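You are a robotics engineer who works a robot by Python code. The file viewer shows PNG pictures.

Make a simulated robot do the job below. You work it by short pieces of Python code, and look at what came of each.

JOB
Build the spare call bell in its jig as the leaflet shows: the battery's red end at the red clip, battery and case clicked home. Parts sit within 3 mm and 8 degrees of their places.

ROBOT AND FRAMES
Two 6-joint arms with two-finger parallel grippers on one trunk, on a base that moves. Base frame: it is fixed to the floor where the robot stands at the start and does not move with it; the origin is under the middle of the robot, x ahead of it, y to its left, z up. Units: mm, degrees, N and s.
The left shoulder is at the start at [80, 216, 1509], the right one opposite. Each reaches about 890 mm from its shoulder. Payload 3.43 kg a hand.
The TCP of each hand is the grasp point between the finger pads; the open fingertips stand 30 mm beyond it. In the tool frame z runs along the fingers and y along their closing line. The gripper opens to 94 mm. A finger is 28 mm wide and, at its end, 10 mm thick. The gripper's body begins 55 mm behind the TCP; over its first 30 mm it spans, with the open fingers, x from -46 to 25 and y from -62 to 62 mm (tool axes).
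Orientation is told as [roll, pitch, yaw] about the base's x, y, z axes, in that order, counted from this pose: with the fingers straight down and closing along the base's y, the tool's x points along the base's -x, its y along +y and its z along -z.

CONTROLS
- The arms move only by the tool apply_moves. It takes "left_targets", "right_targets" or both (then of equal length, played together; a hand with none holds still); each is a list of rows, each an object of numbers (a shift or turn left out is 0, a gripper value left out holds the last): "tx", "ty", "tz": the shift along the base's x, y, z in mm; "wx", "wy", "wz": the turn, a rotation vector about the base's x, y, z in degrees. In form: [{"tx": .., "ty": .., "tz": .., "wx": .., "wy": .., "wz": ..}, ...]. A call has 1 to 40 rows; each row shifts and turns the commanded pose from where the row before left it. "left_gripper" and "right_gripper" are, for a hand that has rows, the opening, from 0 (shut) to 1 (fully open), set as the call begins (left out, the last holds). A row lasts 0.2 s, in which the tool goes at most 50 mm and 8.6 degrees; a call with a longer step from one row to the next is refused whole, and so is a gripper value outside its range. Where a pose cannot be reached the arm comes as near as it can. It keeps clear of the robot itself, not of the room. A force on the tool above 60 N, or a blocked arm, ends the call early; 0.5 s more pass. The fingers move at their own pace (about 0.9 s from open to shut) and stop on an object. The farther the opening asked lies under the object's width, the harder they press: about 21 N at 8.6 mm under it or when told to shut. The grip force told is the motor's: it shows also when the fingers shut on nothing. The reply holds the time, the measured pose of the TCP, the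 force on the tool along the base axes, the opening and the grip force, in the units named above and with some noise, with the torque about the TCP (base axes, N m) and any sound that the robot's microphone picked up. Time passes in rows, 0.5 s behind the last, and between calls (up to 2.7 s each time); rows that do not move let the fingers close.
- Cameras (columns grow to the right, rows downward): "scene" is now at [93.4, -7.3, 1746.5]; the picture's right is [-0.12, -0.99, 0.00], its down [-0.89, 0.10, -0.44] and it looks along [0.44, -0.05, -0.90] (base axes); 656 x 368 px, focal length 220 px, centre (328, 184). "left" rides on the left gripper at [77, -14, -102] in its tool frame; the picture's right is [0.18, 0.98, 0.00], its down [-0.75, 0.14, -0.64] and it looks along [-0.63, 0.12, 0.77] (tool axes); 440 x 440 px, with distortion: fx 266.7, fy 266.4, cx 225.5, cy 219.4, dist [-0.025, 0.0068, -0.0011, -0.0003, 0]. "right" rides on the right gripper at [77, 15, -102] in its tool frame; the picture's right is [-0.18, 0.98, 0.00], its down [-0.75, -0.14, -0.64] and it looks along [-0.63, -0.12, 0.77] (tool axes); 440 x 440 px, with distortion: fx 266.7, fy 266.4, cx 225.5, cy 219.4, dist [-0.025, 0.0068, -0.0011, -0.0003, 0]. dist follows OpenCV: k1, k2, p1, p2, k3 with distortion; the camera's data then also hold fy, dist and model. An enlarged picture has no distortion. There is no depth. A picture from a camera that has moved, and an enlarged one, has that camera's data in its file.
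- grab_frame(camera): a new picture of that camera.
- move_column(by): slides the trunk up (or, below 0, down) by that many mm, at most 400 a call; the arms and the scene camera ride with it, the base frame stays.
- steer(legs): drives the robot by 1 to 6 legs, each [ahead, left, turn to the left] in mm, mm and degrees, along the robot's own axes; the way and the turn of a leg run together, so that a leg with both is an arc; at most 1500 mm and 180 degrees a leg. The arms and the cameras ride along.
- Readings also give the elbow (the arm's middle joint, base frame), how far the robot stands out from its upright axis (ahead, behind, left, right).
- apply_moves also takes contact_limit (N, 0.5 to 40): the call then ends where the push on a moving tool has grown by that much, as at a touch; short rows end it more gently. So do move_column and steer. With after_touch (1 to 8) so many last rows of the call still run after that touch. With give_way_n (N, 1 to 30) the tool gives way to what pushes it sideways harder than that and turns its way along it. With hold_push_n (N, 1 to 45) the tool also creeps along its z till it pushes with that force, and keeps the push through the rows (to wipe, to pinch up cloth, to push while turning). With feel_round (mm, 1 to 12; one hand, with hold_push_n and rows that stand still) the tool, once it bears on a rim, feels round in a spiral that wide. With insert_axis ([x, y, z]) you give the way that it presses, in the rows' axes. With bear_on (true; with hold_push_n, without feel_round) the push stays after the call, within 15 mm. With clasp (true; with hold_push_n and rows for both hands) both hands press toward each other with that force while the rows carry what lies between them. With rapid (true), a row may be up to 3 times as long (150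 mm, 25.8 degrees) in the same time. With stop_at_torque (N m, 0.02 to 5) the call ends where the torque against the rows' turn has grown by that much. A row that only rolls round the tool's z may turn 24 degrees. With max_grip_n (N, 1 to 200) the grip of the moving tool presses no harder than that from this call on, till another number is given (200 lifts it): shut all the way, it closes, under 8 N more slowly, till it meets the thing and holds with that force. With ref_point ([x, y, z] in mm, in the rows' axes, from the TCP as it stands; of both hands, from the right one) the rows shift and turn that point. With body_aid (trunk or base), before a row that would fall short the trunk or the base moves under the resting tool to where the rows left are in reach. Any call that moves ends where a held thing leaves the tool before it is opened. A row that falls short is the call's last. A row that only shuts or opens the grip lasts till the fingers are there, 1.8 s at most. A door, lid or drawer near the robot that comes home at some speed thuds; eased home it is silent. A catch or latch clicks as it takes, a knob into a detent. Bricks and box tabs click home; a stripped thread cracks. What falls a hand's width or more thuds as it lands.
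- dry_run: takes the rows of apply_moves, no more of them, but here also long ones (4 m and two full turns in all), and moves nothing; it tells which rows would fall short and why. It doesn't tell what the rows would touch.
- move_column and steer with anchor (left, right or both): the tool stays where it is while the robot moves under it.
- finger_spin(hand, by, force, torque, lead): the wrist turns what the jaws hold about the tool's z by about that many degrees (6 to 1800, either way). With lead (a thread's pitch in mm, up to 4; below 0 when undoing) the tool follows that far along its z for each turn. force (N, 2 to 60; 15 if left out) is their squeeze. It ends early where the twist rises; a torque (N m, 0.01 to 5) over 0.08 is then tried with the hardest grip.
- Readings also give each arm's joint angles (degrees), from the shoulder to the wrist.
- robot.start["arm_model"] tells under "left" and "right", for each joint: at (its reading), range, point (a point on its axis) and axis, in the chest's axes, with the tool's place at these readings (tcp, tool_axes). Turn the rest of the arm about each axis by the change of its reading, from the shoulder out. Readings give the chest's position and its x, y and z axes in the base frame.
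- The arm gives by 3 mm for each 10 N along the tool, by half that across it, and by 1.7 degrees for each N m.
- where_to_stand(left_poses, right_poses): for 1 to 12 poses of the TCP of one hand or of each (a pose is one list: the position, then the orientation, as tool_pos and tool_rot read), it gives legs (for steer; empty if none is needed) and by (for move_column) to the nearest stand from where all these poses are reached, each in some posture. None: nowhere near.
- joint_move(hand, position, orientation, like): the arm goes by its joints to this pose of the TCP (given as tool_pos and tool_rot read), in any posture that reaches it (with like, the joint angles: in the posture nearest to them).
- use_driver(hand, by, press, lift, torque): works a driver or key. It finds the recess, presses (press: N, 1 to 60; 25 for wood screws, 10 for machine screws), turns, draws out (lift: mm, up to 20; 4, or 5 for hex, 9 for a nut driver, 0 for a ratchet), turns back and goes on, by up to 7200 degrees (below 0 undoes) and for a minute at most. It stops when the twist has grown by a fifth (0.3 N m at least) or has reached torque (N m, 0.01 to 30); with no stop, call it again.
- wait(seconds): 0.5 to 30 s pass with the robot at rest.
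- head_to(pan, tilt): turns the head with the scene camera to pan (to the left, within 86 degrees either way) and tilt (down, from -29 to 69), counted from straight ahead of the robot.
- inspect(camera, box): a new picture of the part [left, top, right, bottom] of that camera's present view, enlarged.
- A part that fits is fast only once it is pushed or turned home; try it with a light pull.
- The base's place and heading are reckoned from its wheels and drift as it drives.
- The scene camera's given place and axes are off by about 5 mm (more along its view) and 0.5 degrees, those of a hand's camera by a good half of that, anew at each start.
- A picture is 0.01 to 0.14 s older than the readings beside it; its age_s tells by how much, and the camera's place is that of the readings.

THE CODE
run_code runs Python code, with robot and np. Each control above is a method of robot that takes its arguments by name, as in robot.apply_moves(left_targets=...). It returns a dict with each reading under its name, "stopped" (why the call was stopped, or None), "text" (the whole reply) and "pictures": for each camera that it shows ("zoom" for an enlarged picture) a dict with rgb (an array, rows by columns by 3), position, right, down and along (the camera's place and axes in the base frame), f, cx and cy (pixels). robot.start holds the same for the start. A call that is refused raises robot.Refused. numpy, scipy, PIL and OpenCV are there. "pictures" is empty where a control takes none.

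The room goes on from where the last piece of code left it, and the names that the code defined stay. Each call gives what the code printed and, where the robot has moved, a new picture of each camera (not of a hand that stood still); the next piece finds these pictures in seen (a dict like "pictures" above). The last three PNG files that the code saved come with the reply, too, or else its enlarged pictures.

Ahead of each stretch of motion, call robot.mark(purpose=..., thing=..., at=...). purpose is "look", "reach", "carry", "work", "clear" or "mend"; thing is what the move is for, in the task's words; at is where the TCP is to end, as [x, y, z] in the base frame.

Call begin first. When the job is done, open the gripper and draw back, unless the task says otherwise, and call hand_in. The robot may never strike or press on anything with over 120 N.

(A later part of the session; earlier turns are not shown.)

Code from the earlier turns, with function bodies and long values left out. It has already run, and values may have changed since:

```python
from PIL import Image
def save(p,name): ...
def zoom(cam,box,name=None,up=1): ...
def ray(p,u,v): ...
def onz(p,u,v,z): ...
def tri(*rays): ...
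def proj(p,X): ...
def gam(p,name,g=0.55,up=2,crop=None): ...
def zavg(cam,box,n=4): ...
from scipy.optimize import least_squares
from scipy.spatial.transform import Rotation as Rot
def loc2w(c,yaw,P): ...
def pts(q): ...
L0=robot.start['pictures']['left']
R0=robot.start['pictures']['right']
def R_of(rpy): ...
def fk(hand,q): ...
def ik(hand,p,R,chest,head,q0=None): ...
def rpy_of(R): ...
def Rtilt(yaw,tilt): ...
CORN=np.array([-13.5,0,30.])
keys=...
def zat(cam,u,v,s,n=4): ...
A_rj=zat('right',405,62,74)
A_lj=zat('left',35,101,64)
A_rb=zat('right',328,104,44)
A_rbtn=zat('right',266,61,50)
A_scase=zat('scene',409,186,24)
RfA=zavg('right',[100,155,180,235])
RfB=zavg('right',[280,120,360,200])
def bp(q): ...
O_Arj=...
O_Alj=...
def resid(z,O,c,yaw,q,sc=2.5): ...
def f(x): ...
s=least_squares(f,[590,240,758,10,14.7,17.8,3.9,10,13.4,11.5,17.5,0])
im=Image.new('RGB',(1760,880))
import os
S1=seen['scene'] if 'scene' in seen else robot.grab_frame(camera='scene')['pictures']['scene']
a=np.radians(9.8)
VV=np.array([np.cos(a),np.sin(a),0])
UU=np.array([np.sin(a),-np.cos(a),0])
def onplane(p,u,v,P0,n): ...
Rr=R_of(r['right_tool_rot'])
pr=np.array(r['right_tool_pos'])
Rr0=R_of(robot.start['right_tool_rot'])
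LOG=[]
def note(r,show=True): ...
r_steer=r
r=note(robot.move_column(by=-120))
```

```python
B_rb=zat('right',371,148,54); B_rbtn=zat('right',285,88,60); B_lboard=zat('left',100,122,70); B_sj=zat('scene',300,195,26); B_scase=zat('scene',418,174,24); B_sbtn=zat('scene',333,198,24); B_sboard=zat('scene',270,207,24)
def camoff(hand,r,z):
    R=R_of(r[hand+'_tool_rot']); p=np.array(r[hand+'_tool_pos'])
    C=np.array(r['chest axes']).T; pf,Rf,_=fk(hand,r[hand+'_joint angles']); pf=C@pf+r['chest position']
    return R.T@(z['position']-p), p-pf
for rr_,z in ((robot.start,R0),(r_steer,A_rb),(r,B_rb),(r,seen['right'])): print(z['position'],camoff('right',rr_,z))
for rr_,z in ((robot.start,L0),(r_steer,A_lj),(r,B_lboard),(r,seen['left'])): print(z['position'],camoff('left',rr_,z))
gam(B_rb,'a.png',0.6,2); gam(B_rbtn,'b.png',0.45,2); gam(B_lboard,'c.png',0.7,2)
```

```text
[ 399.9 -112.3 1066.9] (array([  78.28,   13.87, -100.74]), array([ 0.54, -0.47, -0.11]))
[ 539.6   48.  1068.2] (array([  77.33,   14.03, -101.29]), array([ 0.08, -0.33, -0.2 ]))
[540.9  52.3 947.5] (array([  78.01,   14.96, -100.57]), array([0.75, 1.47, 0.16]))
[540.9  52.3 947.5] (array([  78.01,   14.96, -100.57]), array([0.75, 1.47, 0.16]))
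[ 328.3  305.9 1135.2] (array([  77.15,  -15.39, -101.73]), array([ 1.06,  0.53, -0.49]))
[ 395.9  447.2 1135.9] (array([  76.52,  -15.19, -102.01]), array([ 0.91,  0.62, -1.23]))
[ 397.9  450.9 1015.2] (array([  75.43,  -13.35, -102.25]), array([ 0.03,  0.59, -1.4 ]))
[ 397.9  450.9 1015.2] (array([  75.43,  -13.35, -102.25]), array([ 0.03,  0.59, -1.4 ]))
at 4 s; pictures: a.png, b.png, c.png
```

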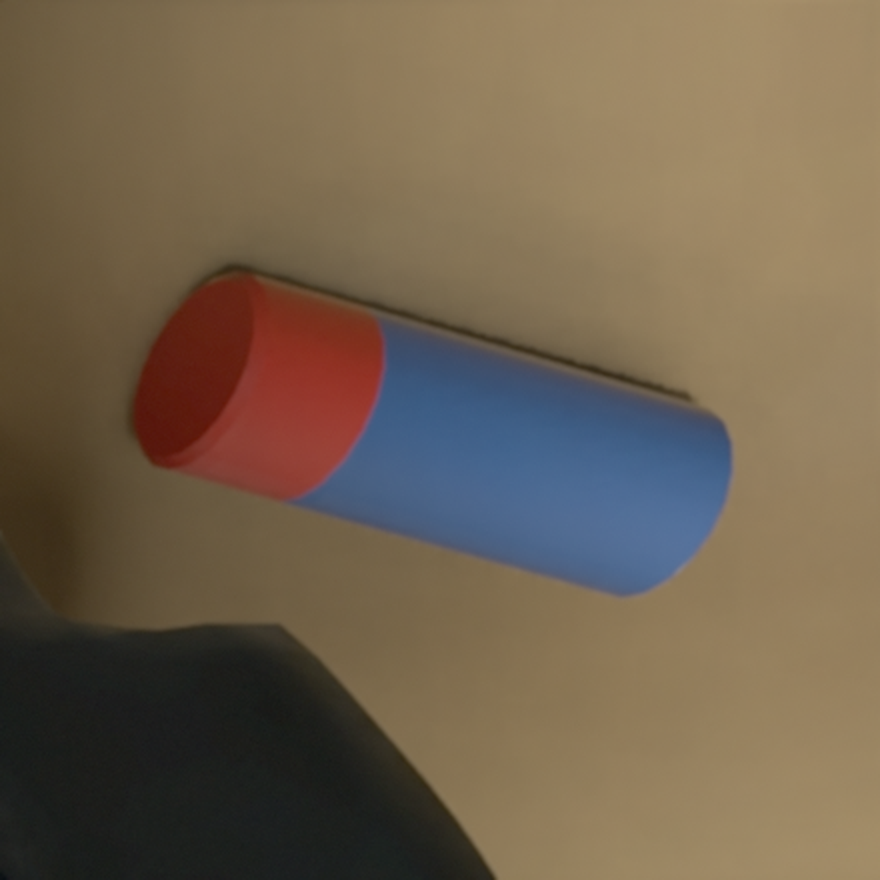

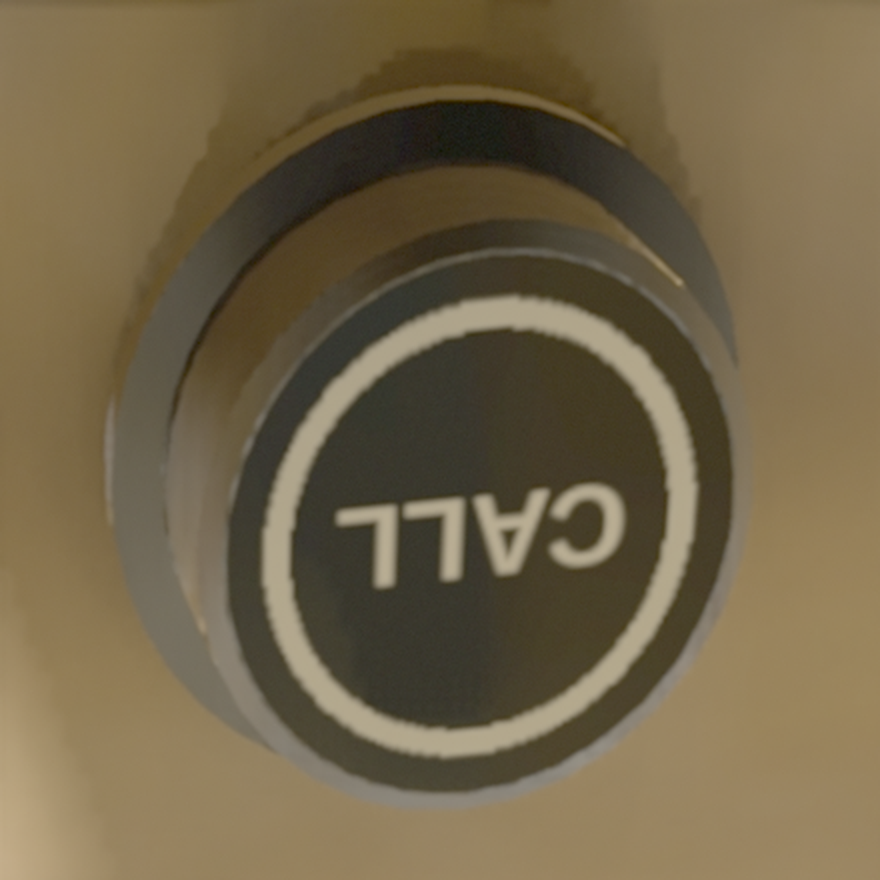

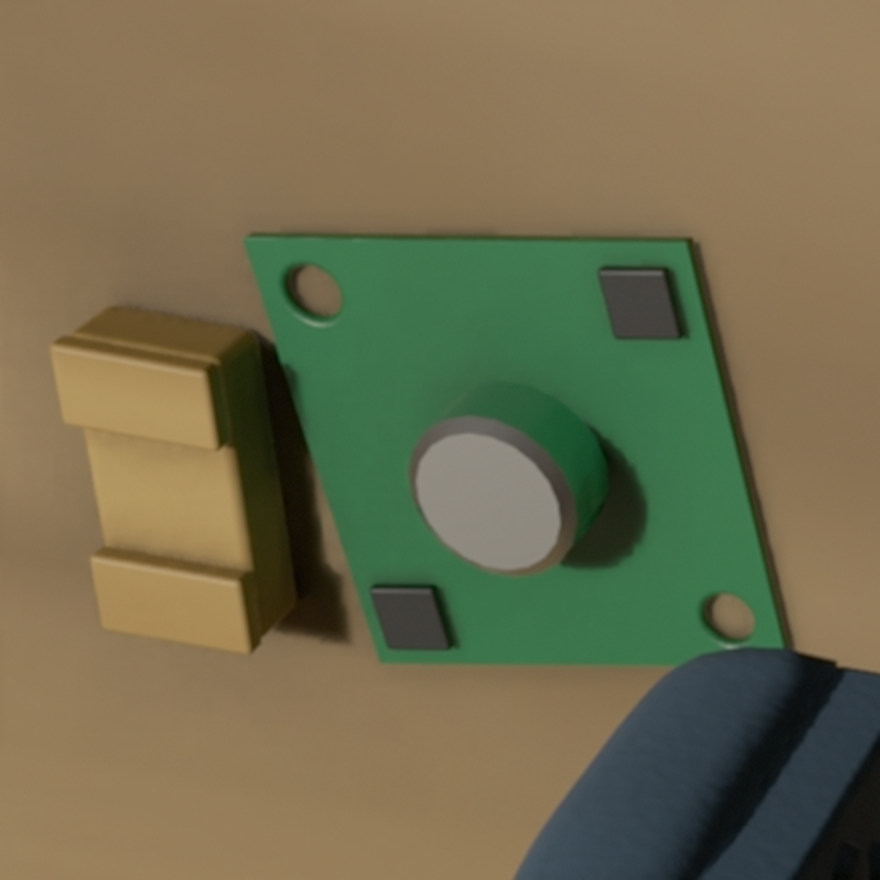

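```python
from scipy.spatial import ConvexHull
def hull_d(P2,pts):
    E=ConvexHull(P2).equations; return (np.array(pts,float)@E[:,:2].T+E[:,2]).max(1)
def circ(c,ax,r,n=96):
    ax=np.array(ax,float); ax/=np.linalg.norm(ax); e1=np.cross(ax,[1,0,0] if abs(ax[0])<.9 else [0,1,0]); e1/=np.linalg.norm(e1); e2=np.cross(ax,e1)
    t=np.linspace(0,2*np.pi,n,endpoint=False)[:,None]; return np.array(c)+r*(np.cos(t)*e1+np.sin(t)*e2)
def batpts(c,ax,L,r,ch=0.6):
    c=np.array(c); ax=np.array(ax)
    return np.vstack([circ(c+s*ax*L/2,ax,r-ch) for s in (1,-1)]+[circ(c+s*ax*(L/2-ch),ax,r) for s in (1,-1)])
def udir(yaw,el=0):
    a=np.radians(yaw); e=np.radians(el); return np.array([np.sin(a)*np.cos(e),-np.cos(a)*np.cos(e),np.sin(e)])
eB=np.array([(134,415),(146,357),(180,306),(235,270),(300,288),(385,314),(550,361),(690,401),(722,422),(732,462),(720,516),(680,569),(625,596),(500,562),(400,532),(290,500),(165,467),(143,448)])/2
eA=np.array([(184,440),(197,388),(228,335),(268,308),(378,343),(520,388),(660,433),(686,470),(676,522),(640,582),(605,604),(460,561),(308,515),(205,485)])/2
def f(x): 
    P=batpts(x[:3],udir(x[3]),x[4],x[5]); return np.r_[hull_d(proj(B_rb,P),eB),hull_d(proj(A_rb,P),eA)]
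s=least_squares(f,[638,168,743,-15,28,5.2]); print(s.x,s.fun.round(1))
for zc in (741,743,745):
    for z,e in ((A_rb,eA),(B_rb,eB)):
        s=least_squares(lambda x:hull_d(proj(z,batpts([x[0],x[1],zc],udir(x[2]),x[3],x[4])),e),[638,168,-15,28,5.2]); print(zc,s.x,np.abs(s.fun).max().round(2))
print('button top',tri(ray(A_rbtn,460.5/2,491.5/2),ray(B_rbtn,480.5/2,527/2)))
ringB=np.array([(263,555),(698,495),(505,296),(452,757)])/2; ringA=np.array([(291,520),(630,465),(478,298),(441,685)])/2
for zc in (751,753.5,756):
    for z,e in ((A_rbtn,ringA),(B_rbtn,ringB)):
        s=least_squares(lambda x:hull_d(proj(z,circ([x[0],x[1],zc],[0,0,1],x[2])),e),[592,90,9]); print(zc,s.x)
t=onz(B_rbtn,336/2,509/2,753.5)-onz(B_rbtn,595/2,482/2,753.5); print('text yaw',np.degrees(np.arctan2(t[0],-t[1])))
```

```text
[636.66 169.41 743.49 -15.8   27.91   5.  ] [-10.5  -7.2  -4.    6.8   7.2   6.6   7.1   7.5   9.9   9.7   7.3   3.5
  -2.5  -8.5  -9.4  -9.9  -8.9 -12.9  15.   10.9   6.1  -2.8 -15.9 -16.2
 -16.9 -16.5 -11.1  -1.5  12.   12.6  12.7  14.9]
741 [638.59 168.72 -16.    28.01   4.9 ] 0.63
741 [637.26 171.72 -15.99  28.23   4.95] 0.93
743 [637.98 167.98 -16.    27.84   4.87] 0.63
743 [636.32 170.56 -15.99  27.97   4.9 ] 0.93
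745 [637.38 167.24 -16.    27.67   4.84] 0.63
745 [635.39 169.41 -15.99  27.71   4.86] 0.93
button top (array([590.88,  91.43, 761.5 ]), [1.61, 1.61])
751 [593.97  91.68  10.25]
751 [592.95  94.92  10.31]
753.5 [593.54  91.34  10.17]
753.5 [592.29  94.38  10.18]
756 [593.11  90.99  10.09]
756 [591.62  93.84  10.05]
text yaw 5.19726421727941
at 4 s; pictures: none, as the robot has not moved
```

```python
def Rcam(z): 
    M=np.array([z['right'],z['down'],z['along']]).T; U,_,Vt=np.linalg.svd(M); return U@Vt
CAL={'right':[], 'left':[]}
def addcal(hand,r,z):
    R=R_of(r[hand+'_tool_rot']); Rc=Rcam(z)
    CAL[hand].append((Rc.T@R, Rc.T@(np.array(r[hand+'_tool_pos'])-z['position'])))
for rr_,z in ((robot.start,R0),(r_steer,A_rb),(r,B_rb)): addcal('right',rr_,z)
for rr_,z in ((robot.start,L0),(r_steer,A_lj),(r,B_lboard)): addcal('left',rr_,z)
def calmean(hand): return Rot.from_matrix([c[0] for c in CAL[hand]]).mean().as_matrix(), np.mean([c[1] for c in CAL[hand]],0)
MOUNT={h:calmean(h) for h in CAL}
def toolpose(hand,z=None):
    if z is None: z=robot.grab_frame(camera=hand)['pictures'][hand]
    Rc=Rcam(z); return z['position']+Rc@MOUNT[hand][1], Rc@MOUNT[hand][0]
def rows_from(ps,Rs):
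    rows=[]
    for i in range(1,len(ps)):
        d=ps[i]-ps[i-1]; w=Rot.from_matrix(Rs[i]@Rs[i-1].T).as_rotvec(degrees=True)
        rows.append(dict(zip(('tx','ty','tz','wx','wy','wz'),map(float,np.r_[d,w]))))
    return rows
def ease(n):
    k=max(1,min(3,n//3)); w=np.array([min(1,(i+1)/(k+1),(n-i)/(k+1)) for i in range(n)]); return np.r_[0,np.cumsum(w)]/w.sum()
def plan(p0,R0_,p1,R1,ctrl=(),vmax=35,wmax=8,n=None,rot=(0,1)):
    from math import comb
    P=[np.array(q,float) for q in [p0,*ctrl,p1]]; m=len(P)-1
    rv=Rot.from_matrix(R1@R0_.T).as_rotvec()
    tt=np.linspace(0,1,400); B=sum(comb(m,i)*(tt**i*(1-tt)**(m-i))[:,None]*P[i] for i in range(m+1))
    sl=np.r_[0,np.cumsum(np.linalg.norm(np.diff(B,axis=0),axis=1))]+tt*1e-9; sl/=sl[-1]
    for n_ in ([n] if n else range(1,41)):
        ss=ease(n_); ps=[np.array([np.interp(s,sl,B[:,j]) for j in range(3)]) for s in ss]
        Rs=[Rot.from_rotvec(rv*np.clip((s-rot[0])/(rot[1]-rot[0]),0,1)).as_matrix()@R0_ for s in ss]
        rows=rows_from(ps,Rs)
        if all(np.linalg.norm([q['tx'],q['ty'],q['tz']])<=vmax and np.linalg.norm([q['wx'],q['wy'],q['wz']])<=wmax for q in rows): break
    return rows
def brief(hand,r):
    print({k.replace(hand+'_',''):v for k,v in r.items() if (k.startswith(hand) and 'elbow' not in k) or k in('t','stopped','chest position')})
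    for l in r['text'].split('\n'):
        if not l.startswith(('left_','right_','t:','trunk','robot x','stands','chest','head')): print('  >',l)
def mv(hand,rows,grip=None,**kw):
    a={hand+'_targets':rows}
    if grip is not None: a[hand+'_gripper']=float(grip)/94
    r=robot.apply_moves(**a,**kw); LOG.append(r); brief(hand,r)
    z=r['pictures'].get(hand)
    if z is not None:
        addcal(hand,r,z); p,R=toolpose(hand,z); print('  by camera',p,rpy_of(R))
    return r
p0,Rn=toolpose('right'); print(p0,rpy_of(Rn))
Rb=Rtilt(-106,45); p1=np.array([636.3,170.6,772])-Rb@CORN
rows=plan(p0,Rn,p1,Rb,ctrl=[[615,130,850]]); print(len(rows),p1)
d=robot.dry_run(right_targets=rows); print(d['text'])
```

```text
[620.09  52.24 846.65] [ 0.04 -0.02 10.3 ]
19 [633.08 159.38 802.76]
every row is in reach
at 4 s; pictures: scene
```

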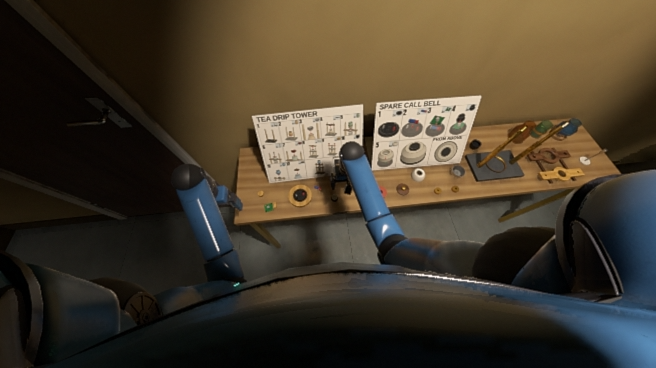

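```python
import itertools
def box(x,y,z): return np.array(list(itertools.product(x,y,z)),float)
HANDP=np.vstack([box((-46,25),(-62,62),(-55,-85)),box((-55,45),(-50,50),(-85,-150)),box((50,105),(-30,45),(-80,-130)),box((-45,45),(-45,45),(-160,-250))])
def clear(p,R,rows,w=94):
    F=box((-14,14),(-w/2-12,w/2+12),(30,)); out=[]
    p=np.array(p,float)
    for q in rows:
        p=p+[q['tx'],q['ty'],q['tz']]; R=Rot.from_rotvec([q['wx'],q['wy'],q['wz']],degrees=True).as_matrix()@R
        W=np.vstack([HANDP,F])@R.T+p
        out.append((((699+(W[:,2]-738)*np.tan(np.radians(29)))-W@VV).min()*np.cos(np.radians(29)),W[:len(HANDP),2].min(),W[len(HANDP):,2].min()))
    return np.min(out,0)
c=clear(p0,Rn,rows,26); print('leaflet, body z, tip z',c)
if c[0]>10:
    robot.mark(purpose='reach',thing='battery',at=[633,159,770])
    r=mv('right',rows,grip=24)
```

```text
leaflet, body z, tip z [ 34.32 809.12 771.65]
{'stopped': None, 't': 8.3, 'tool_pos': [633.5, 156.8, 802.1], 'tool_rot': [-0.4, 44.8, -106.3], 'ft_force': [0.8, -1.1, -0.3], 'moment': [0.03, -0.01, -0.02], 'gripper_width': 23.8, 'grasp_force': 0.1, 'joint angles': [-9.7, 4.1, 0.0, 77.6, 41.8, -59.4, 111.1], "right joints allow a turn about the tool's z of": [60.0, -280.0], 'chest position': [127.4, 90.0, 1389.5]}
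  > right joints allow a turn about the tool's z of: [60.0, -280.0]
at 8 s; pictures: scene, right
```

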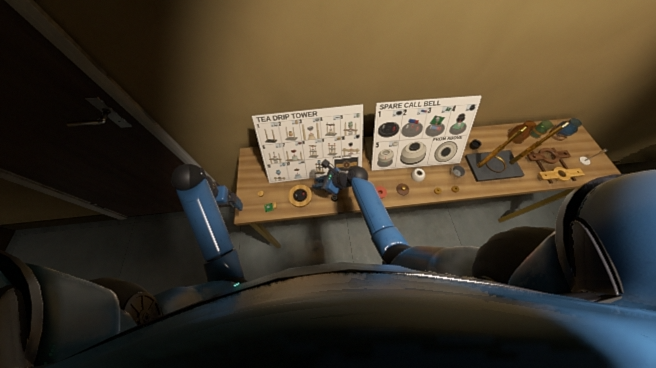

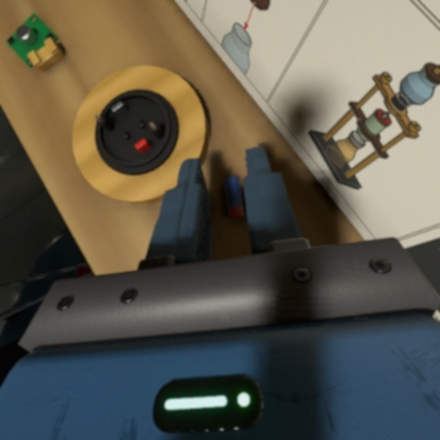

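```python
print(r['pictures'].keys())
def mv(hand,rows,grip=None,**kw):
    a={hand+'_targets':rows}
    if grip is not None: a[hand+'_gripper']=float(grip)/94
    r=robot.apply_moves(**a,**kw); LOG.append(r); brief(hand,r)
    return r
def here(hand,cal=True):
    g=robot.grab_frame(camera=hand); z=g['pictures'][hand]
    if cal: addcal(hand,LOG[-1],z)
    p,R=toolpose(hand,z); print('by camera',p,rpy_of(R),'reading',LOG[-1][hand+'_tool_pos'],LOG[-1][hand+'_tool_rot']); return p,R
pC,RC=here('right'); print(toolpose('right',seen['right'])[0])
C_rb=zat('right',232,195,110); C_rj=zat('right',137,131,90); C_rboard=zat('right',34,40,70); C_rb2=zat('right',234,196,56)
gam(C_rb,'a.png',0.5,2.5); gam(C_rj,'b.png',0.45,2.5); gam(C_rb2,'c.png',0.5,2)
```

```text
dict_keys([])
by camera [631.88 156.2  802.61] [  -0.04   44.96 -106.08] reading [633.5, 156.8, 802.1] [-0.4, 44.8, -106.3]
[631.88 156.2  802.61]
at 8 s; pictures: a.png, b.png, c.png
```

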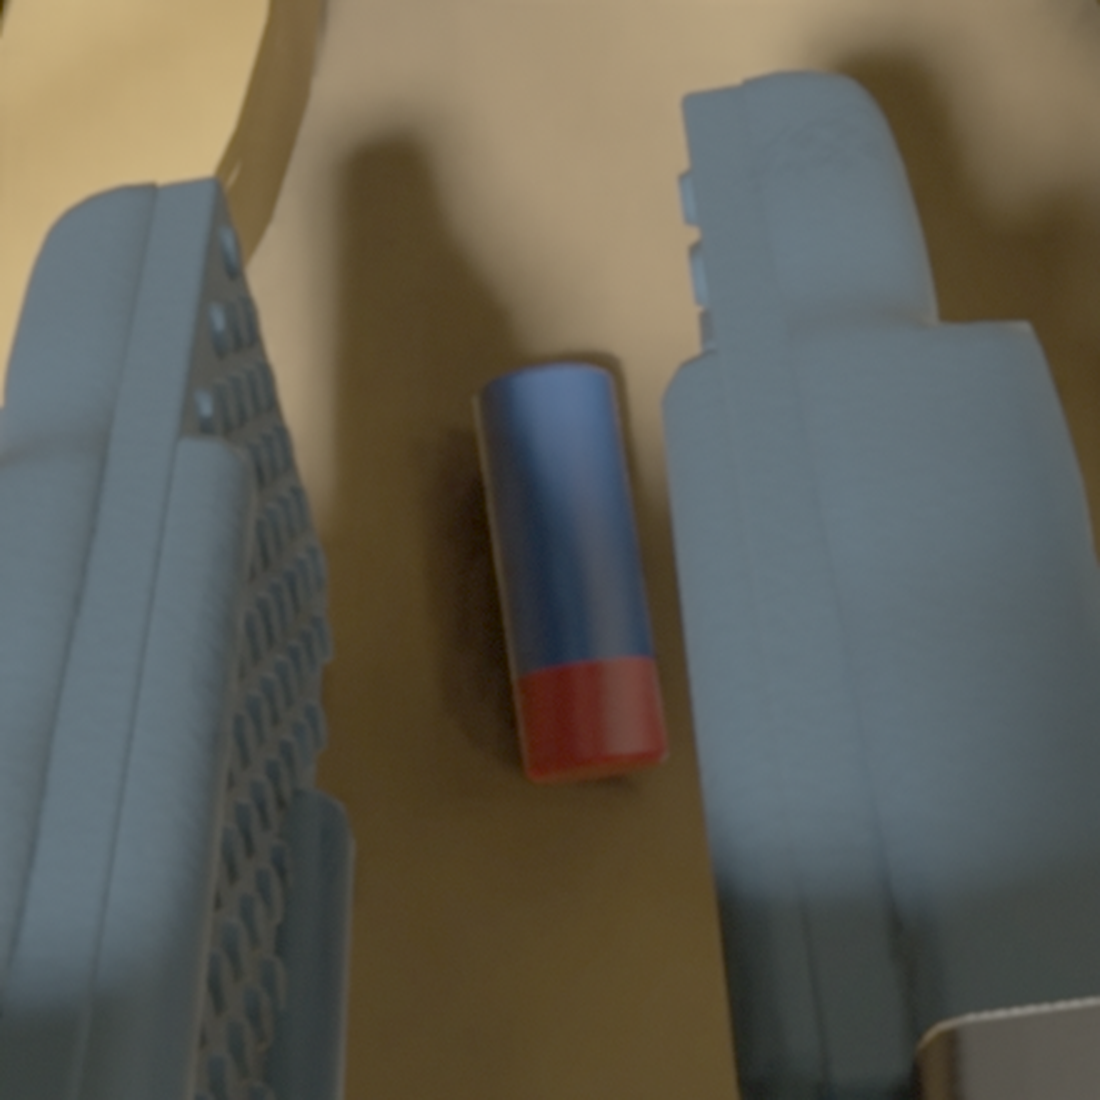

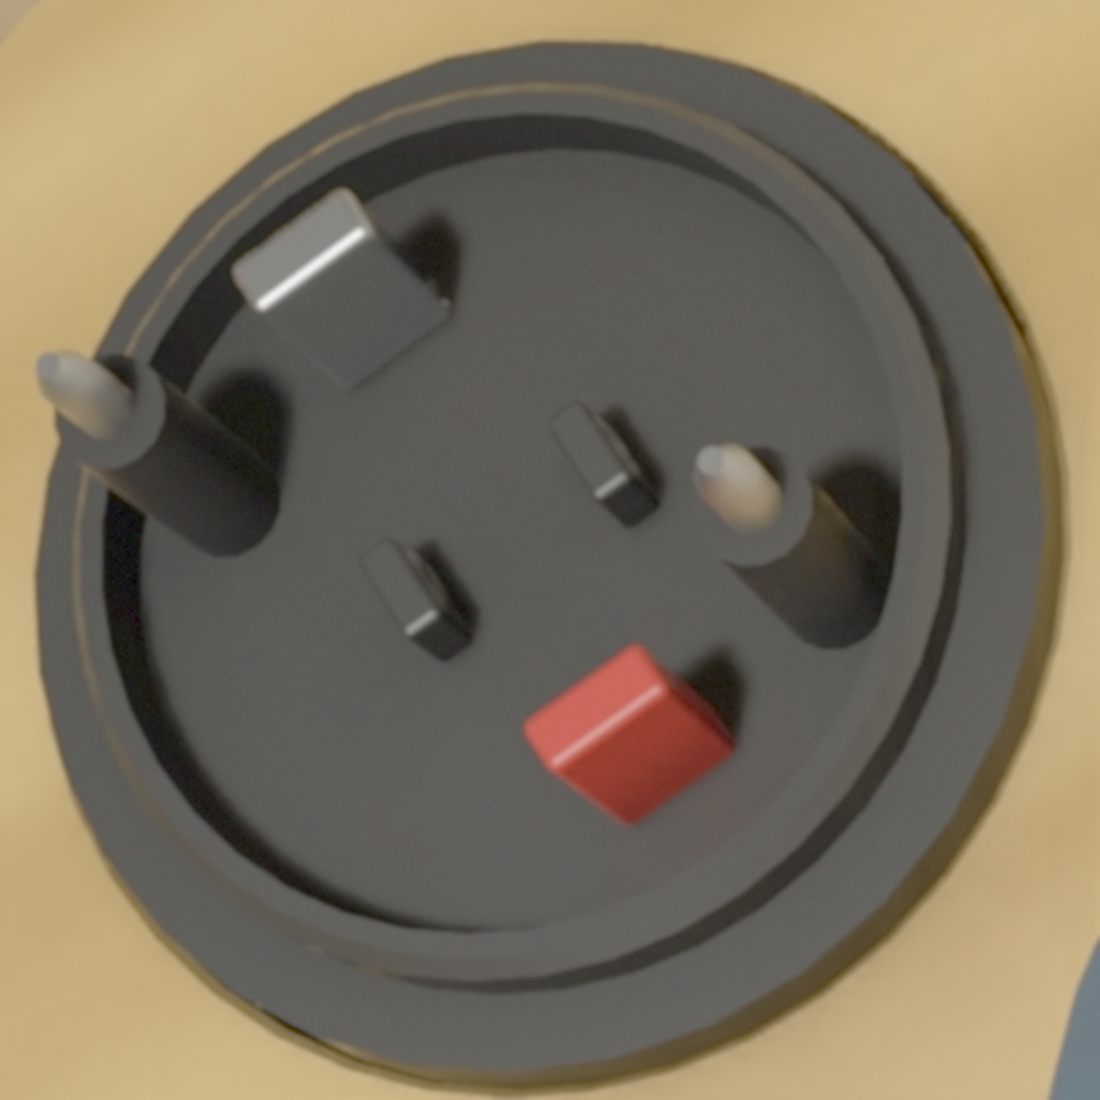

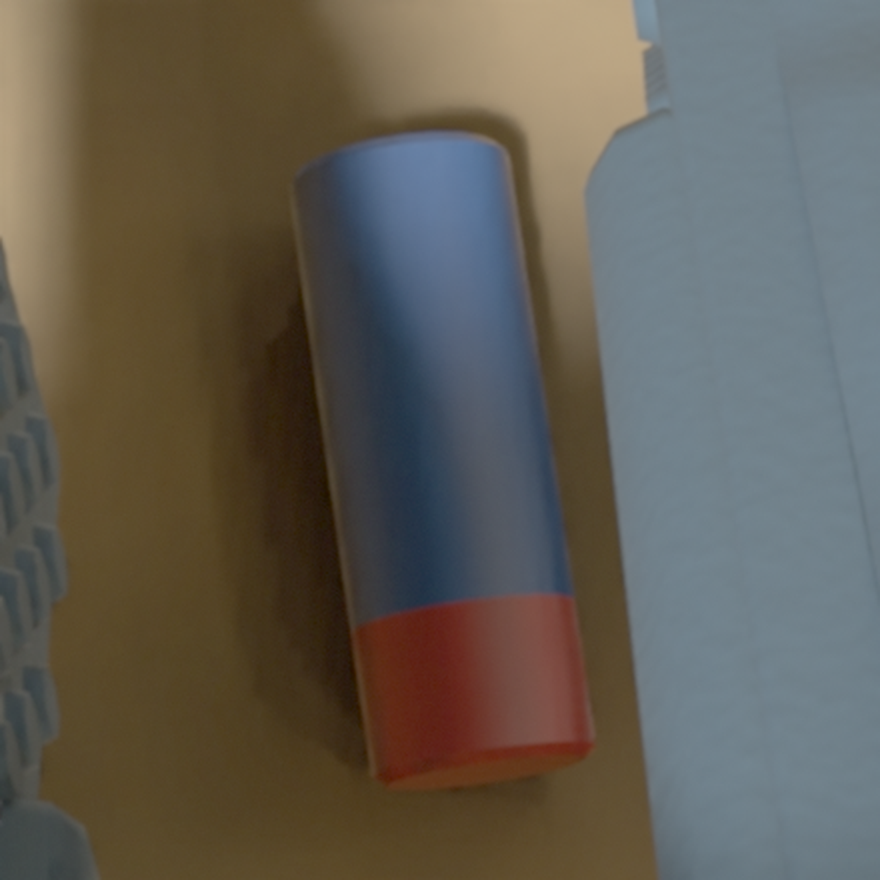

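```python
def intool(z,hand):
    # the same picture with its camera given in the tool frame
    M,t=MOUNT[hand]; q=dict(z); q['position']=-M.T@t; q['right'],q['down'],q['along']=M[0],M[1],M[2]; return q
def placed(z,hand,p,R):
    q=intool(z,hand); q['position']=p+R@q['position']
    for k in ('right','down','along'): q[k]=R@q[k]
    return q
def shifted(rr,d): return (rr[0]+np.array(d),rr[1])
T=lambda z:intool(z,'right')
print('A front',tri(shifted(ray(T(RfA),419/2,145/2),[0,47,0]),shifted(ray(T(C_rb),218/2.5,177/2.5),[0,11.95,0])))
print('B front',tri(shifted(ray(T(RfB),345/2,203/2),[0,-47,0]),shifted(ray(T(C_rb),681/2.5,95/2.5),[0,-11.95,0])))
print('A back',tri(shifted(ray(T(RfA),605/2,568/2),[0,47,0]),shifted(ray(T(C_rb),326/2.5,565/2.5),[0,11.95,0])))
eC=np.array([(290,190),(320,156),(380,137),(450,130),(500,143),(514,180),(545,400),(573,596),(595,745),(570,766),(480,785),(400,790),(370,772),(352,630),(320,400)])/2
for zc in (741,743,745):
    s=least_squares(lambda x:hull_d(proj(C_rb2,batpts([x[0],x[1],zc],udir(x[2]),x[3],x[4])),eC),[638,168,-15,28,5.2]); print(zc,s.x,np.abs(s.fun).max().round(2))
O_Crj=dict(r_on=(552,770),r_in=(521,728),r_if=(638,642),r_of=(666,684),rb_on=(629,827),rb_of=(738,746),g_in=(258,310),g_on=(230,268),g_of=(342,184),g_if=(368,227),gb_in=(349,391),gb_if=(455,311),pn=(51,365),pf=(711,462),sn=(110,411),sf=(758,507))
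for zf in (751,753.4,756):
    s=least_squares(lambda x:resid(C_rj,O_Crj,[x[0],x[1],zf],x[2],x[3:]),[590,240,10,14.7,17.8,3.9,10,13.4,11.5,17.5]); print(zf,s.x,np.abs(s.fun).max().round(2))
def fkpose(hand,r):
    C=np.array(r['chest axes']).T; pf,Rf,_=fk(hand,r[hand+'_joint angles']); return C@pf+r['chest position'],C@Rf
print('fk',fkpose('right',LOG[-1])[0],rpy_of(fkpose('right',LOG[-1])[1]))
print('corner by camera',pC+RC@np.array([-13.2,-0.7,30]))
```

```text
A front (array([14.65, -0.76, 31.51]), [0.09, 0.09])
B front (array([13.8 ,  0.73, 33.16]), [0.02, 0.02])
A back (array([-12.01,  -0.73,  31.2 ]), [0.51, 0.51])
741 [635.93 172.27 -15.85  28.67   5.1 ] 0.55
743 [635.99 171.9  -15.85  28.37   5.05] 0.55
745 [636.05 171.52 -15.84  28.07   4.99] 0.55
751 [590.11 246.43   9.99  15.35  18.5    4.08  10.12  14.08  12.05  17.81] 1.02
753.4 [590.8  244.95   9.99  15.14  18.25   4.03   9.98  13.89  11.89  17.57] 1.02
756 [591.54 243.34   9.99  14.92  17.98   3.97   9.83  13.68  11.72  17.31] 1.02
fk [632.89 156.63 803.15] [  -0.25   44.9  -106.19]
corner by camera [634.48 167.8  772.05]
at 8 s; pictures: none, as the robot has not moved
```

```python
CR=np.array([-12.5,0,31.8])
c0=pC+RC@CR; tgt=np.array([636.05,171.5,740.3]); d=tgt-c0; print(c0,d)
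def row(d,w=(0,0,0)): return dict(zip(('tx','ty','tz','wx','wy','wz'),map(float,np.r_[d,w])))
rows=[row([d[0]/3,d[1]/3,-5])]*3+[row([0,0,-5]),row([0,0,-4]),row([0,0,-2.5])]
rest=d[2]+26.5; rows+=[row([0,0,rest/5])]*5
robot.mark(purpose='reach',thing='battery',at=[float(v) for v in pC+d])
r=mv('right',rows,contact_limit=3)
pD,RD=here('right'); print(pD+RD@CR, fkpose('right',r)[0])
D_rb=zat('right',228,197,110); gam(D_rb,'a.png',0.5,2.5)
D_s=zat('scene',314,190,30); gam(D_s,'b.png',0.6,2)
```

```text
[635.64 169.3  771.27] [  0.41   2.2  -30.97]
{'stopped': None, 't': 10.7, 'tool_pos': [634.6, 160.5, 773.0], 'tool_rot': [-0.3, 44.9, -106.2], 'ft_force': [-0.8, -0.1, 0.2], 'moment': [0.0, -0.06, 0.03], 'gripper_width': 23.8, 'grasp_force': 0.0, 'joint angles': [-10.0, 6.1, 0.0, 69.3, 44.5, -54.6, 106.2], "right joints allow a turn about the tool's z of": [60.0, -270.0], 'chest position': [127.3, 90.0, 1389.5]}
  > right joints allow a turn about the tool's z of: [60.0, -270.0]
by camera [633.33 159.35 772.24] [  -0.23   44.95 -106.04] reading [634.6, 160.5, 773.0] [-0.3, 44.9, -106.2]
[636.97 172.48 740.91] [633.68 158.96 772.17]
at 11 s; pictures: scene, right, a.png, b.png
```

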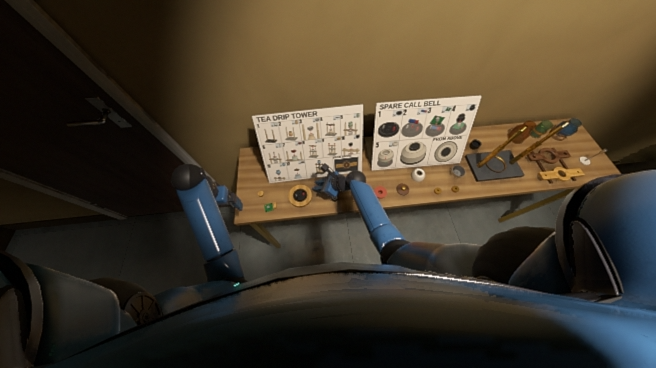

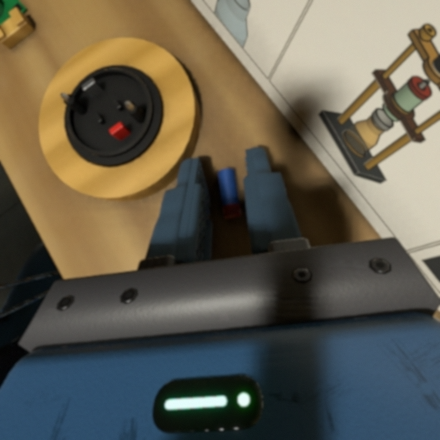

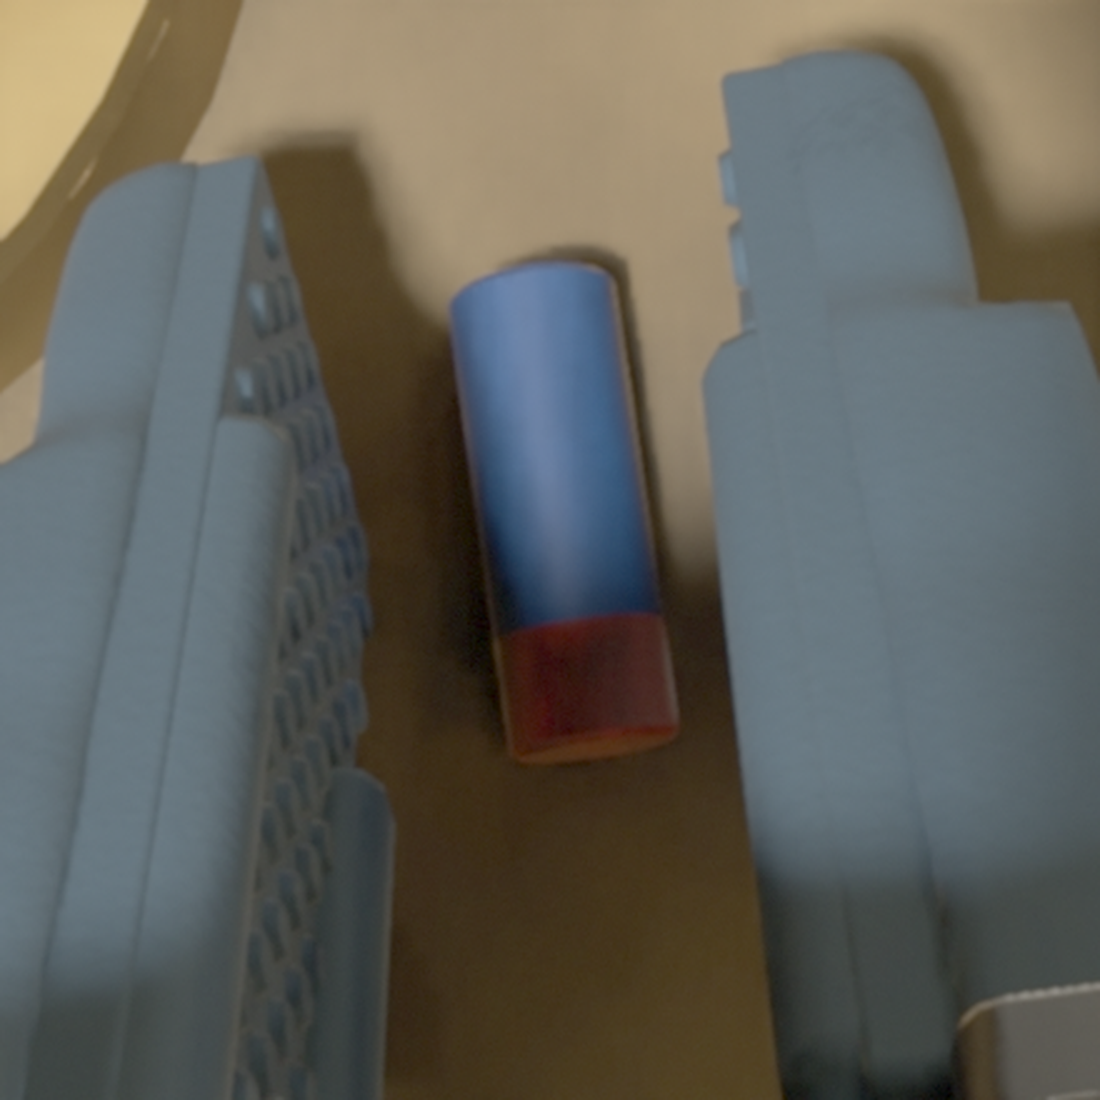

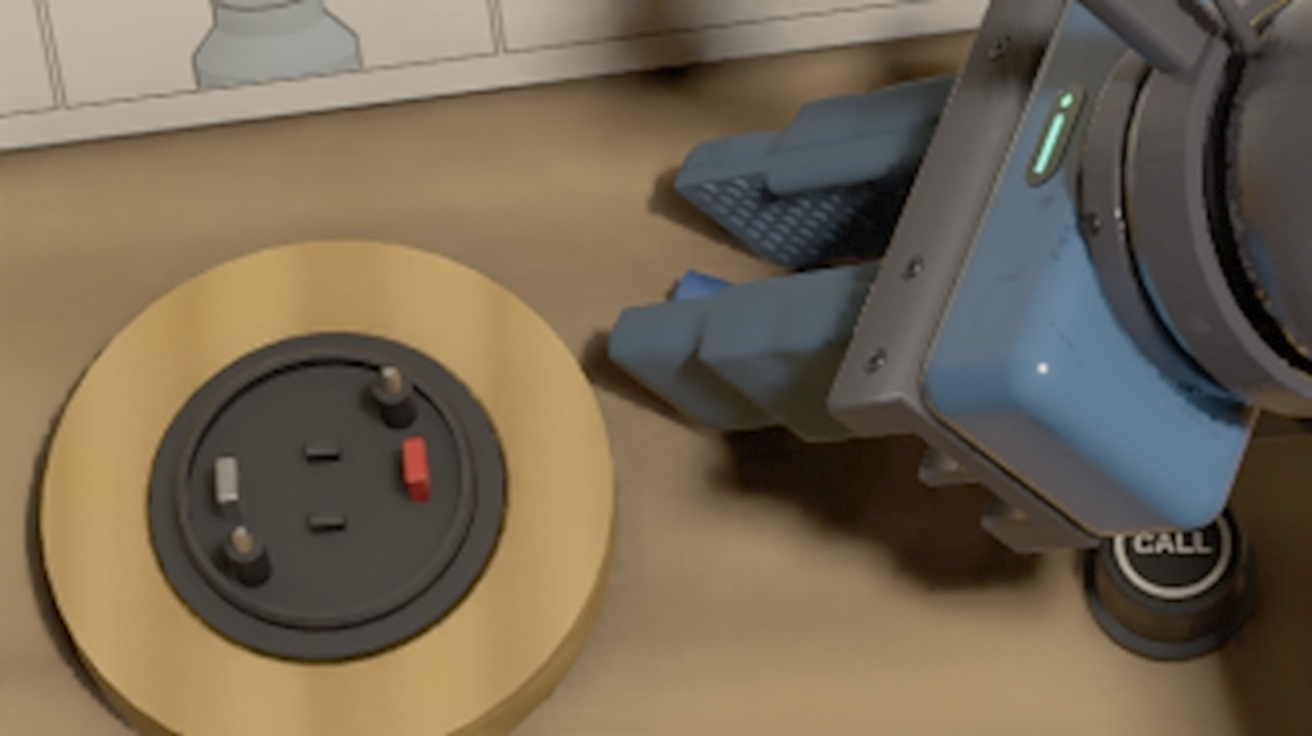

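```python
eD=np.array([(450,310),(480,282),(530,265),(570,261),(605,270),(618,295),(642,460),(663,612),(680,728),(655,747),(590,762),(535,766),(508,748),(493,635),(470,470)])/2.5
pD2=pC+d
Dp=placed(D_rb,'right',pD2,RC); Cp=placed(C_rb2,'right',pC,RC)
def f(x):
    P=batpts(x[:3],udir(x[3]),x[4],x[5]); return np.r_[hull_d(proj(Cp,P),eC)/2,hull_d(proj(Dp,P+[x[6],x[7],0]),eD)]
s=least_squares(f,[636,171,745,-15,28,5,0,0]); print(s.x,s.fun.round(1)); print('corner',pD2+RC@CR)
D_rj=zat('right',112,115,106); gam(D_rj,'a.png',0.45,2.5)
```

```text
[635.96 172.05 742.17 -15.89  28.46   5.09  -0.36  -0.4 ] [ 0.1 -0.2  0.   0.2  0.2 -0.2 -0.2 -0.2  0.  -0.1  0.3 -0.   0.  -0.3
 -0.2 -0.1 -1.5  0.1  0.8  0.7 -0.2  0.  -0.1  0.1 -0.8  0.4  0.3  0.2
  0.1  0.5]
corner [636.05 171.5  740.3 ]
at 11 s; pictures: a.png
```

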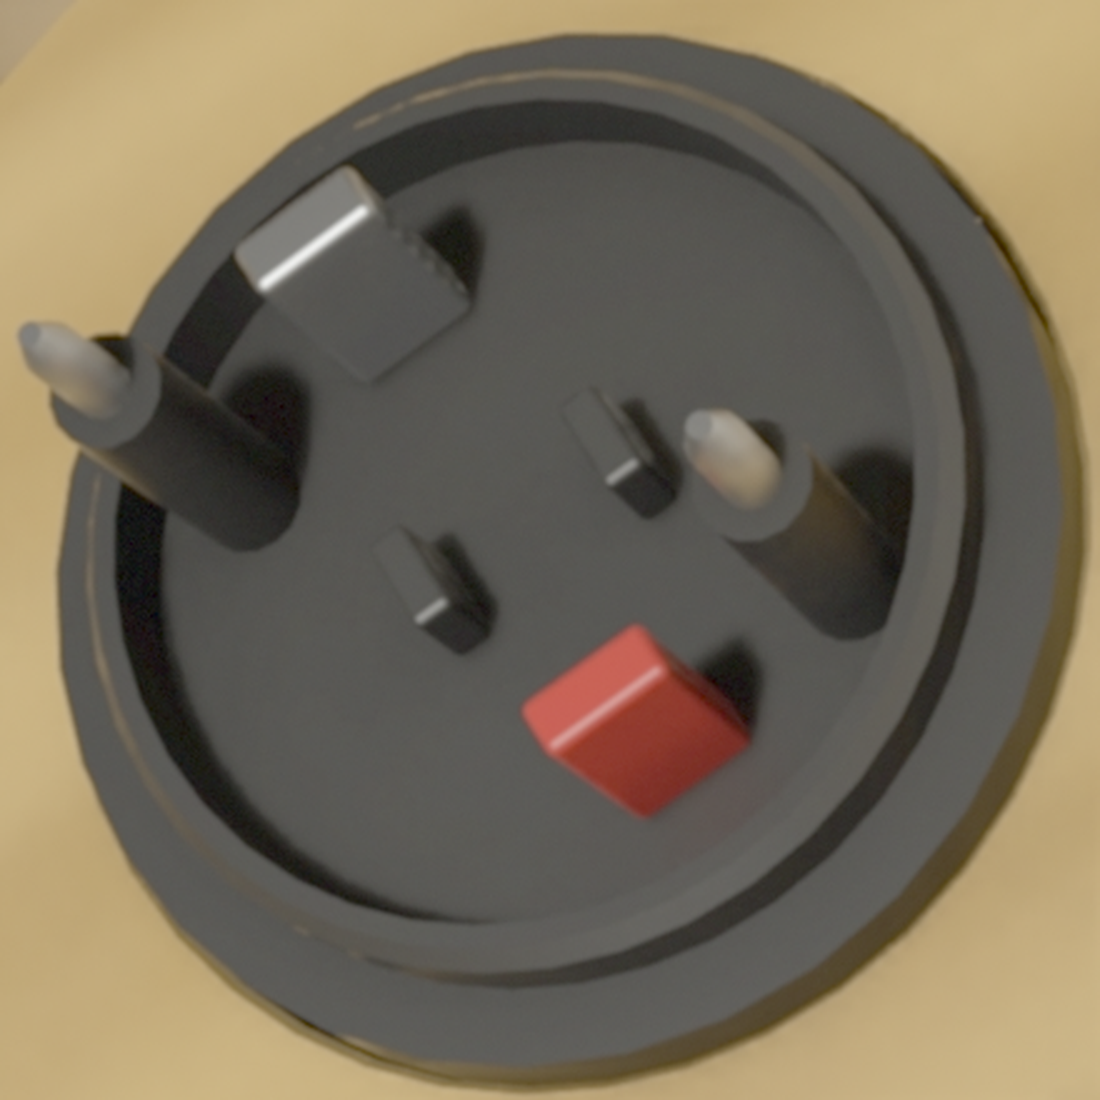

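```python
rows=[row([0,0,-0.7])]*7+[row([0,0,0.8])]
r=mv('right',rows,contact_limit=2.5,after_touch=1)
pE,RE=here('right'); print(pE+RE@CR, fkpose('right',r)[0])
E_rb=zat('right',228,197,110); gam(E_rb,'a.png',0.5,2.5)
E_rj=zat('right',112,115,106); gam(E_rj,'b.png',0.45,2.5)
```

```text
{'stopped': None, 't': 12.2, 'tool_pos': [633.9, 159.8, 772.3], 'tool_rot': [-0.3, 44.9, -106.2], 'ft_force': [-0.8, 0.0, 0.2], 'moment': [-0.01, 0.0, 0.0], 'gripper_width': 23.8, 'grasp_force': 0.2, 'joint angles': [-10.0, 5.9, 0.0, 69.7, 44.5, -54.7, 106.4], "right joints allow a turn about the tool's z of": [60.0, -270.0], 'chest position': [127.6, 90.0, 1389.5]}
  > right joints allow a turn about the tool's z of: [60.0, -270.0]
  > a touch in row 3; it went on from row 8
by camera [633.11 159.02 772.32] [  -0.18   44.9  -106.09] reading [633.9, 159.8, 772.3] [-0.3, 44.9, -106.2]
[636.78 172.1  740.97] [633.19 158.87 773.08]
at 12 s; pictures: scene, a.png, b.png
```

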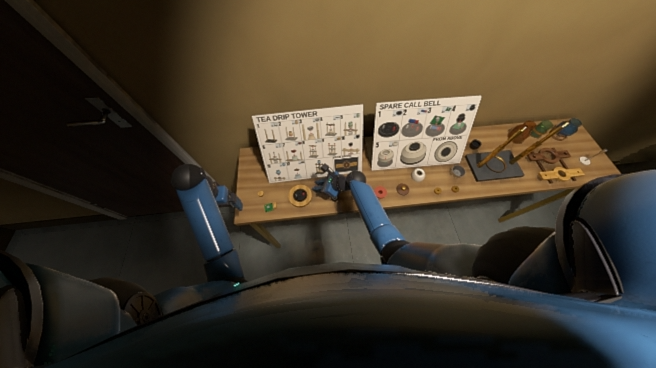

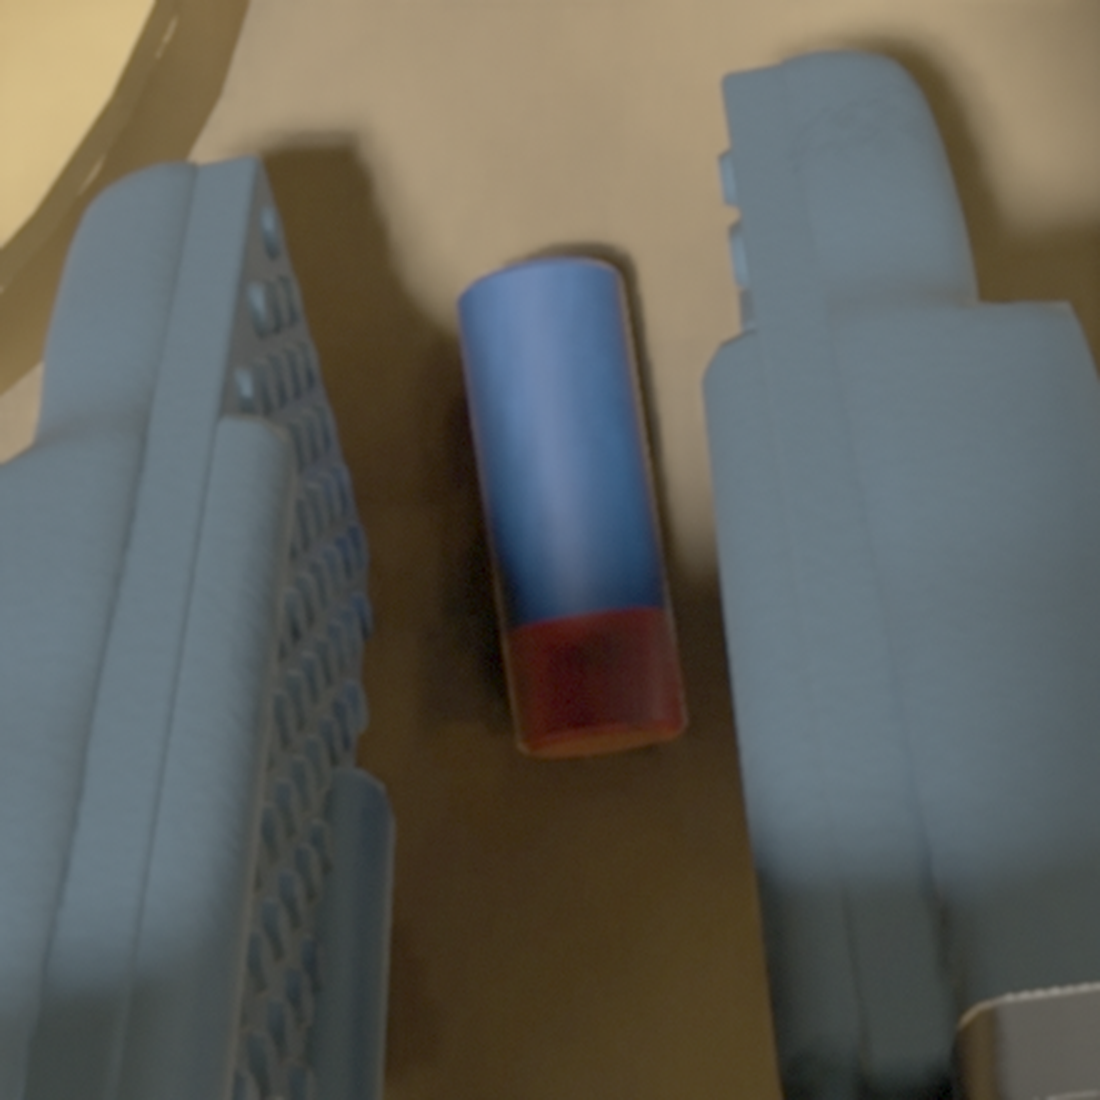

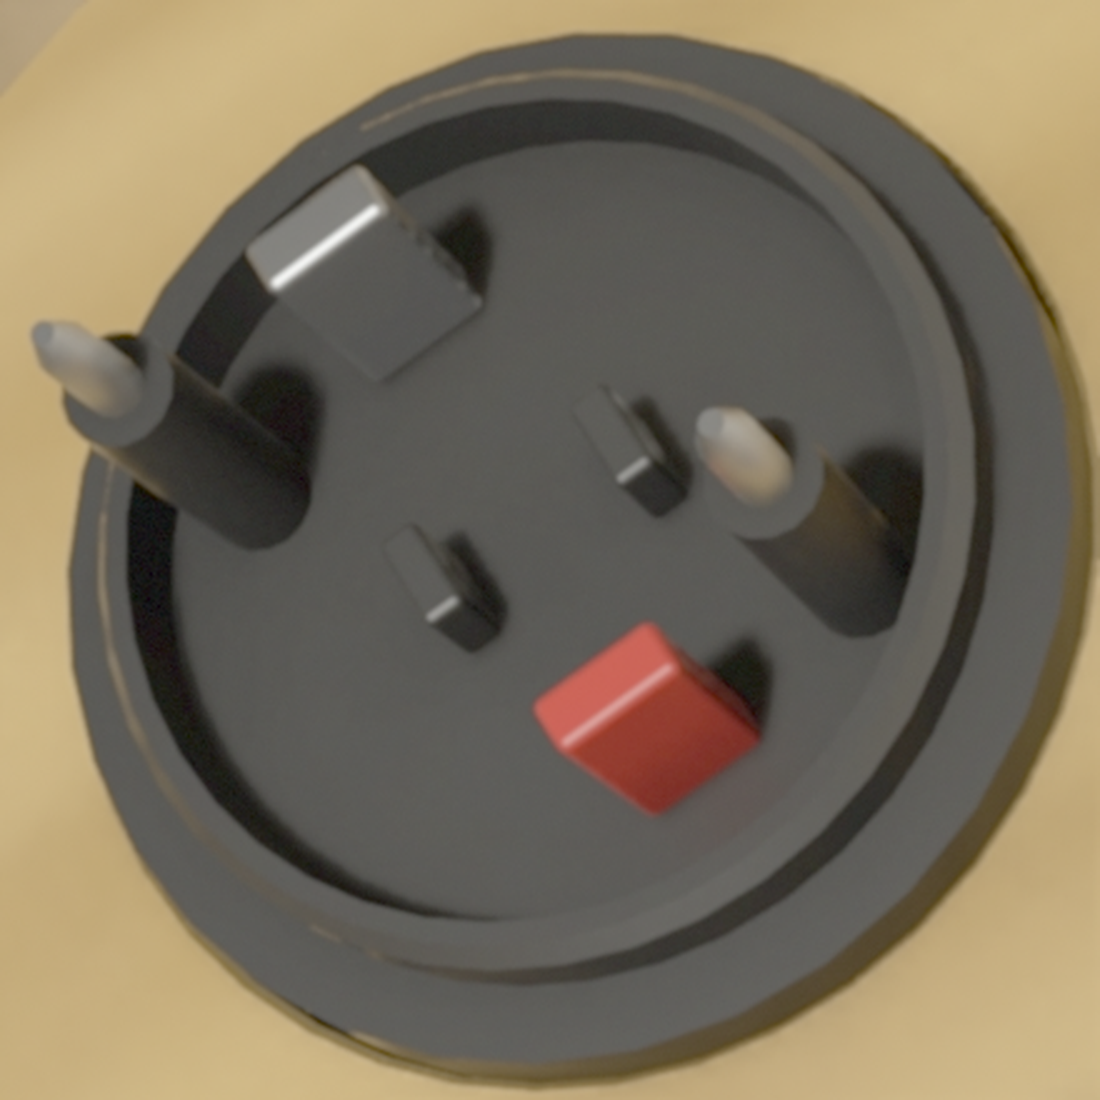

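```python
r=mv('right',[row([0,0,0])],grip=0)
pF,RF=here('right')
F_rb=zat('right',228,197,110); gam(F_rb,'a.png',0.5,2.5)
O_Drj=dict(r_on=(552,756),r_in=(519,709),r_if=(638,621),r_of=(666,663),rb_on=(645,821),rb_of=(753,742),g_in=(260,294),g_on=(232,252),g_of=(346,163),g_if=(372,206),gb_in=(367,385),gb_if=(473,305),pn=(32,336),pf=(699,426),sn=(107,392),sf=(756,483))
Dj=placed(D_rj,'right',pD2+[0.36,0.4,0],RC); Cj=placed(C_rj,'right',pC,RC)
s=least_squares(lambda x:np.r_[resid(Cj,O_Crj,x[:3],x[3],x[4:]),resid(Dj,O_Drj,x[:3],x[3],x[4:])],[590,240,756,10,14.7,17.8,3.9,10,13.4,11.5,17.5]); print(s.x,np.abs(s.fun).max())
```

```text
{'stopped': None, 't': 13.2, 'tool_pos': [633.9, 159.9, 772.0], 'tool_rot': [-0.3, 44.9, -106.2], 'ft_force': [-0.5, 0.1, -0.4], 'mean force': [0.18, -0.05, -0.07], 'moment': [-0.04, -0.03, -0.03], 'gripper_width': 8.8, 'grasp_force': 21.1, 'joint angles': [-10.1, 6.0, 0.0, 69.5, 44.5, -54.6, 106.4], "right joints allow a turn about the tool's z of": [60.0, -270.0], 'chest position': [127.4, 90.0, 1389.5]}
  > right joints allow a turn about the tool's z of: [60.0, -270.0]
by camera [633.17 159.1  772.02] [  -0.2    44.88 -106.1 ] reading [633.9, 159.9, 772.0] [-0.3, 44.9, -106.2]
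[591.48 243.59 755.7   10.03  14.91  18.03   3.99   9.76  13.7   11.65
  17.33] 2.067250381876704
at 13 s; pictures: scene, right, a.png
```

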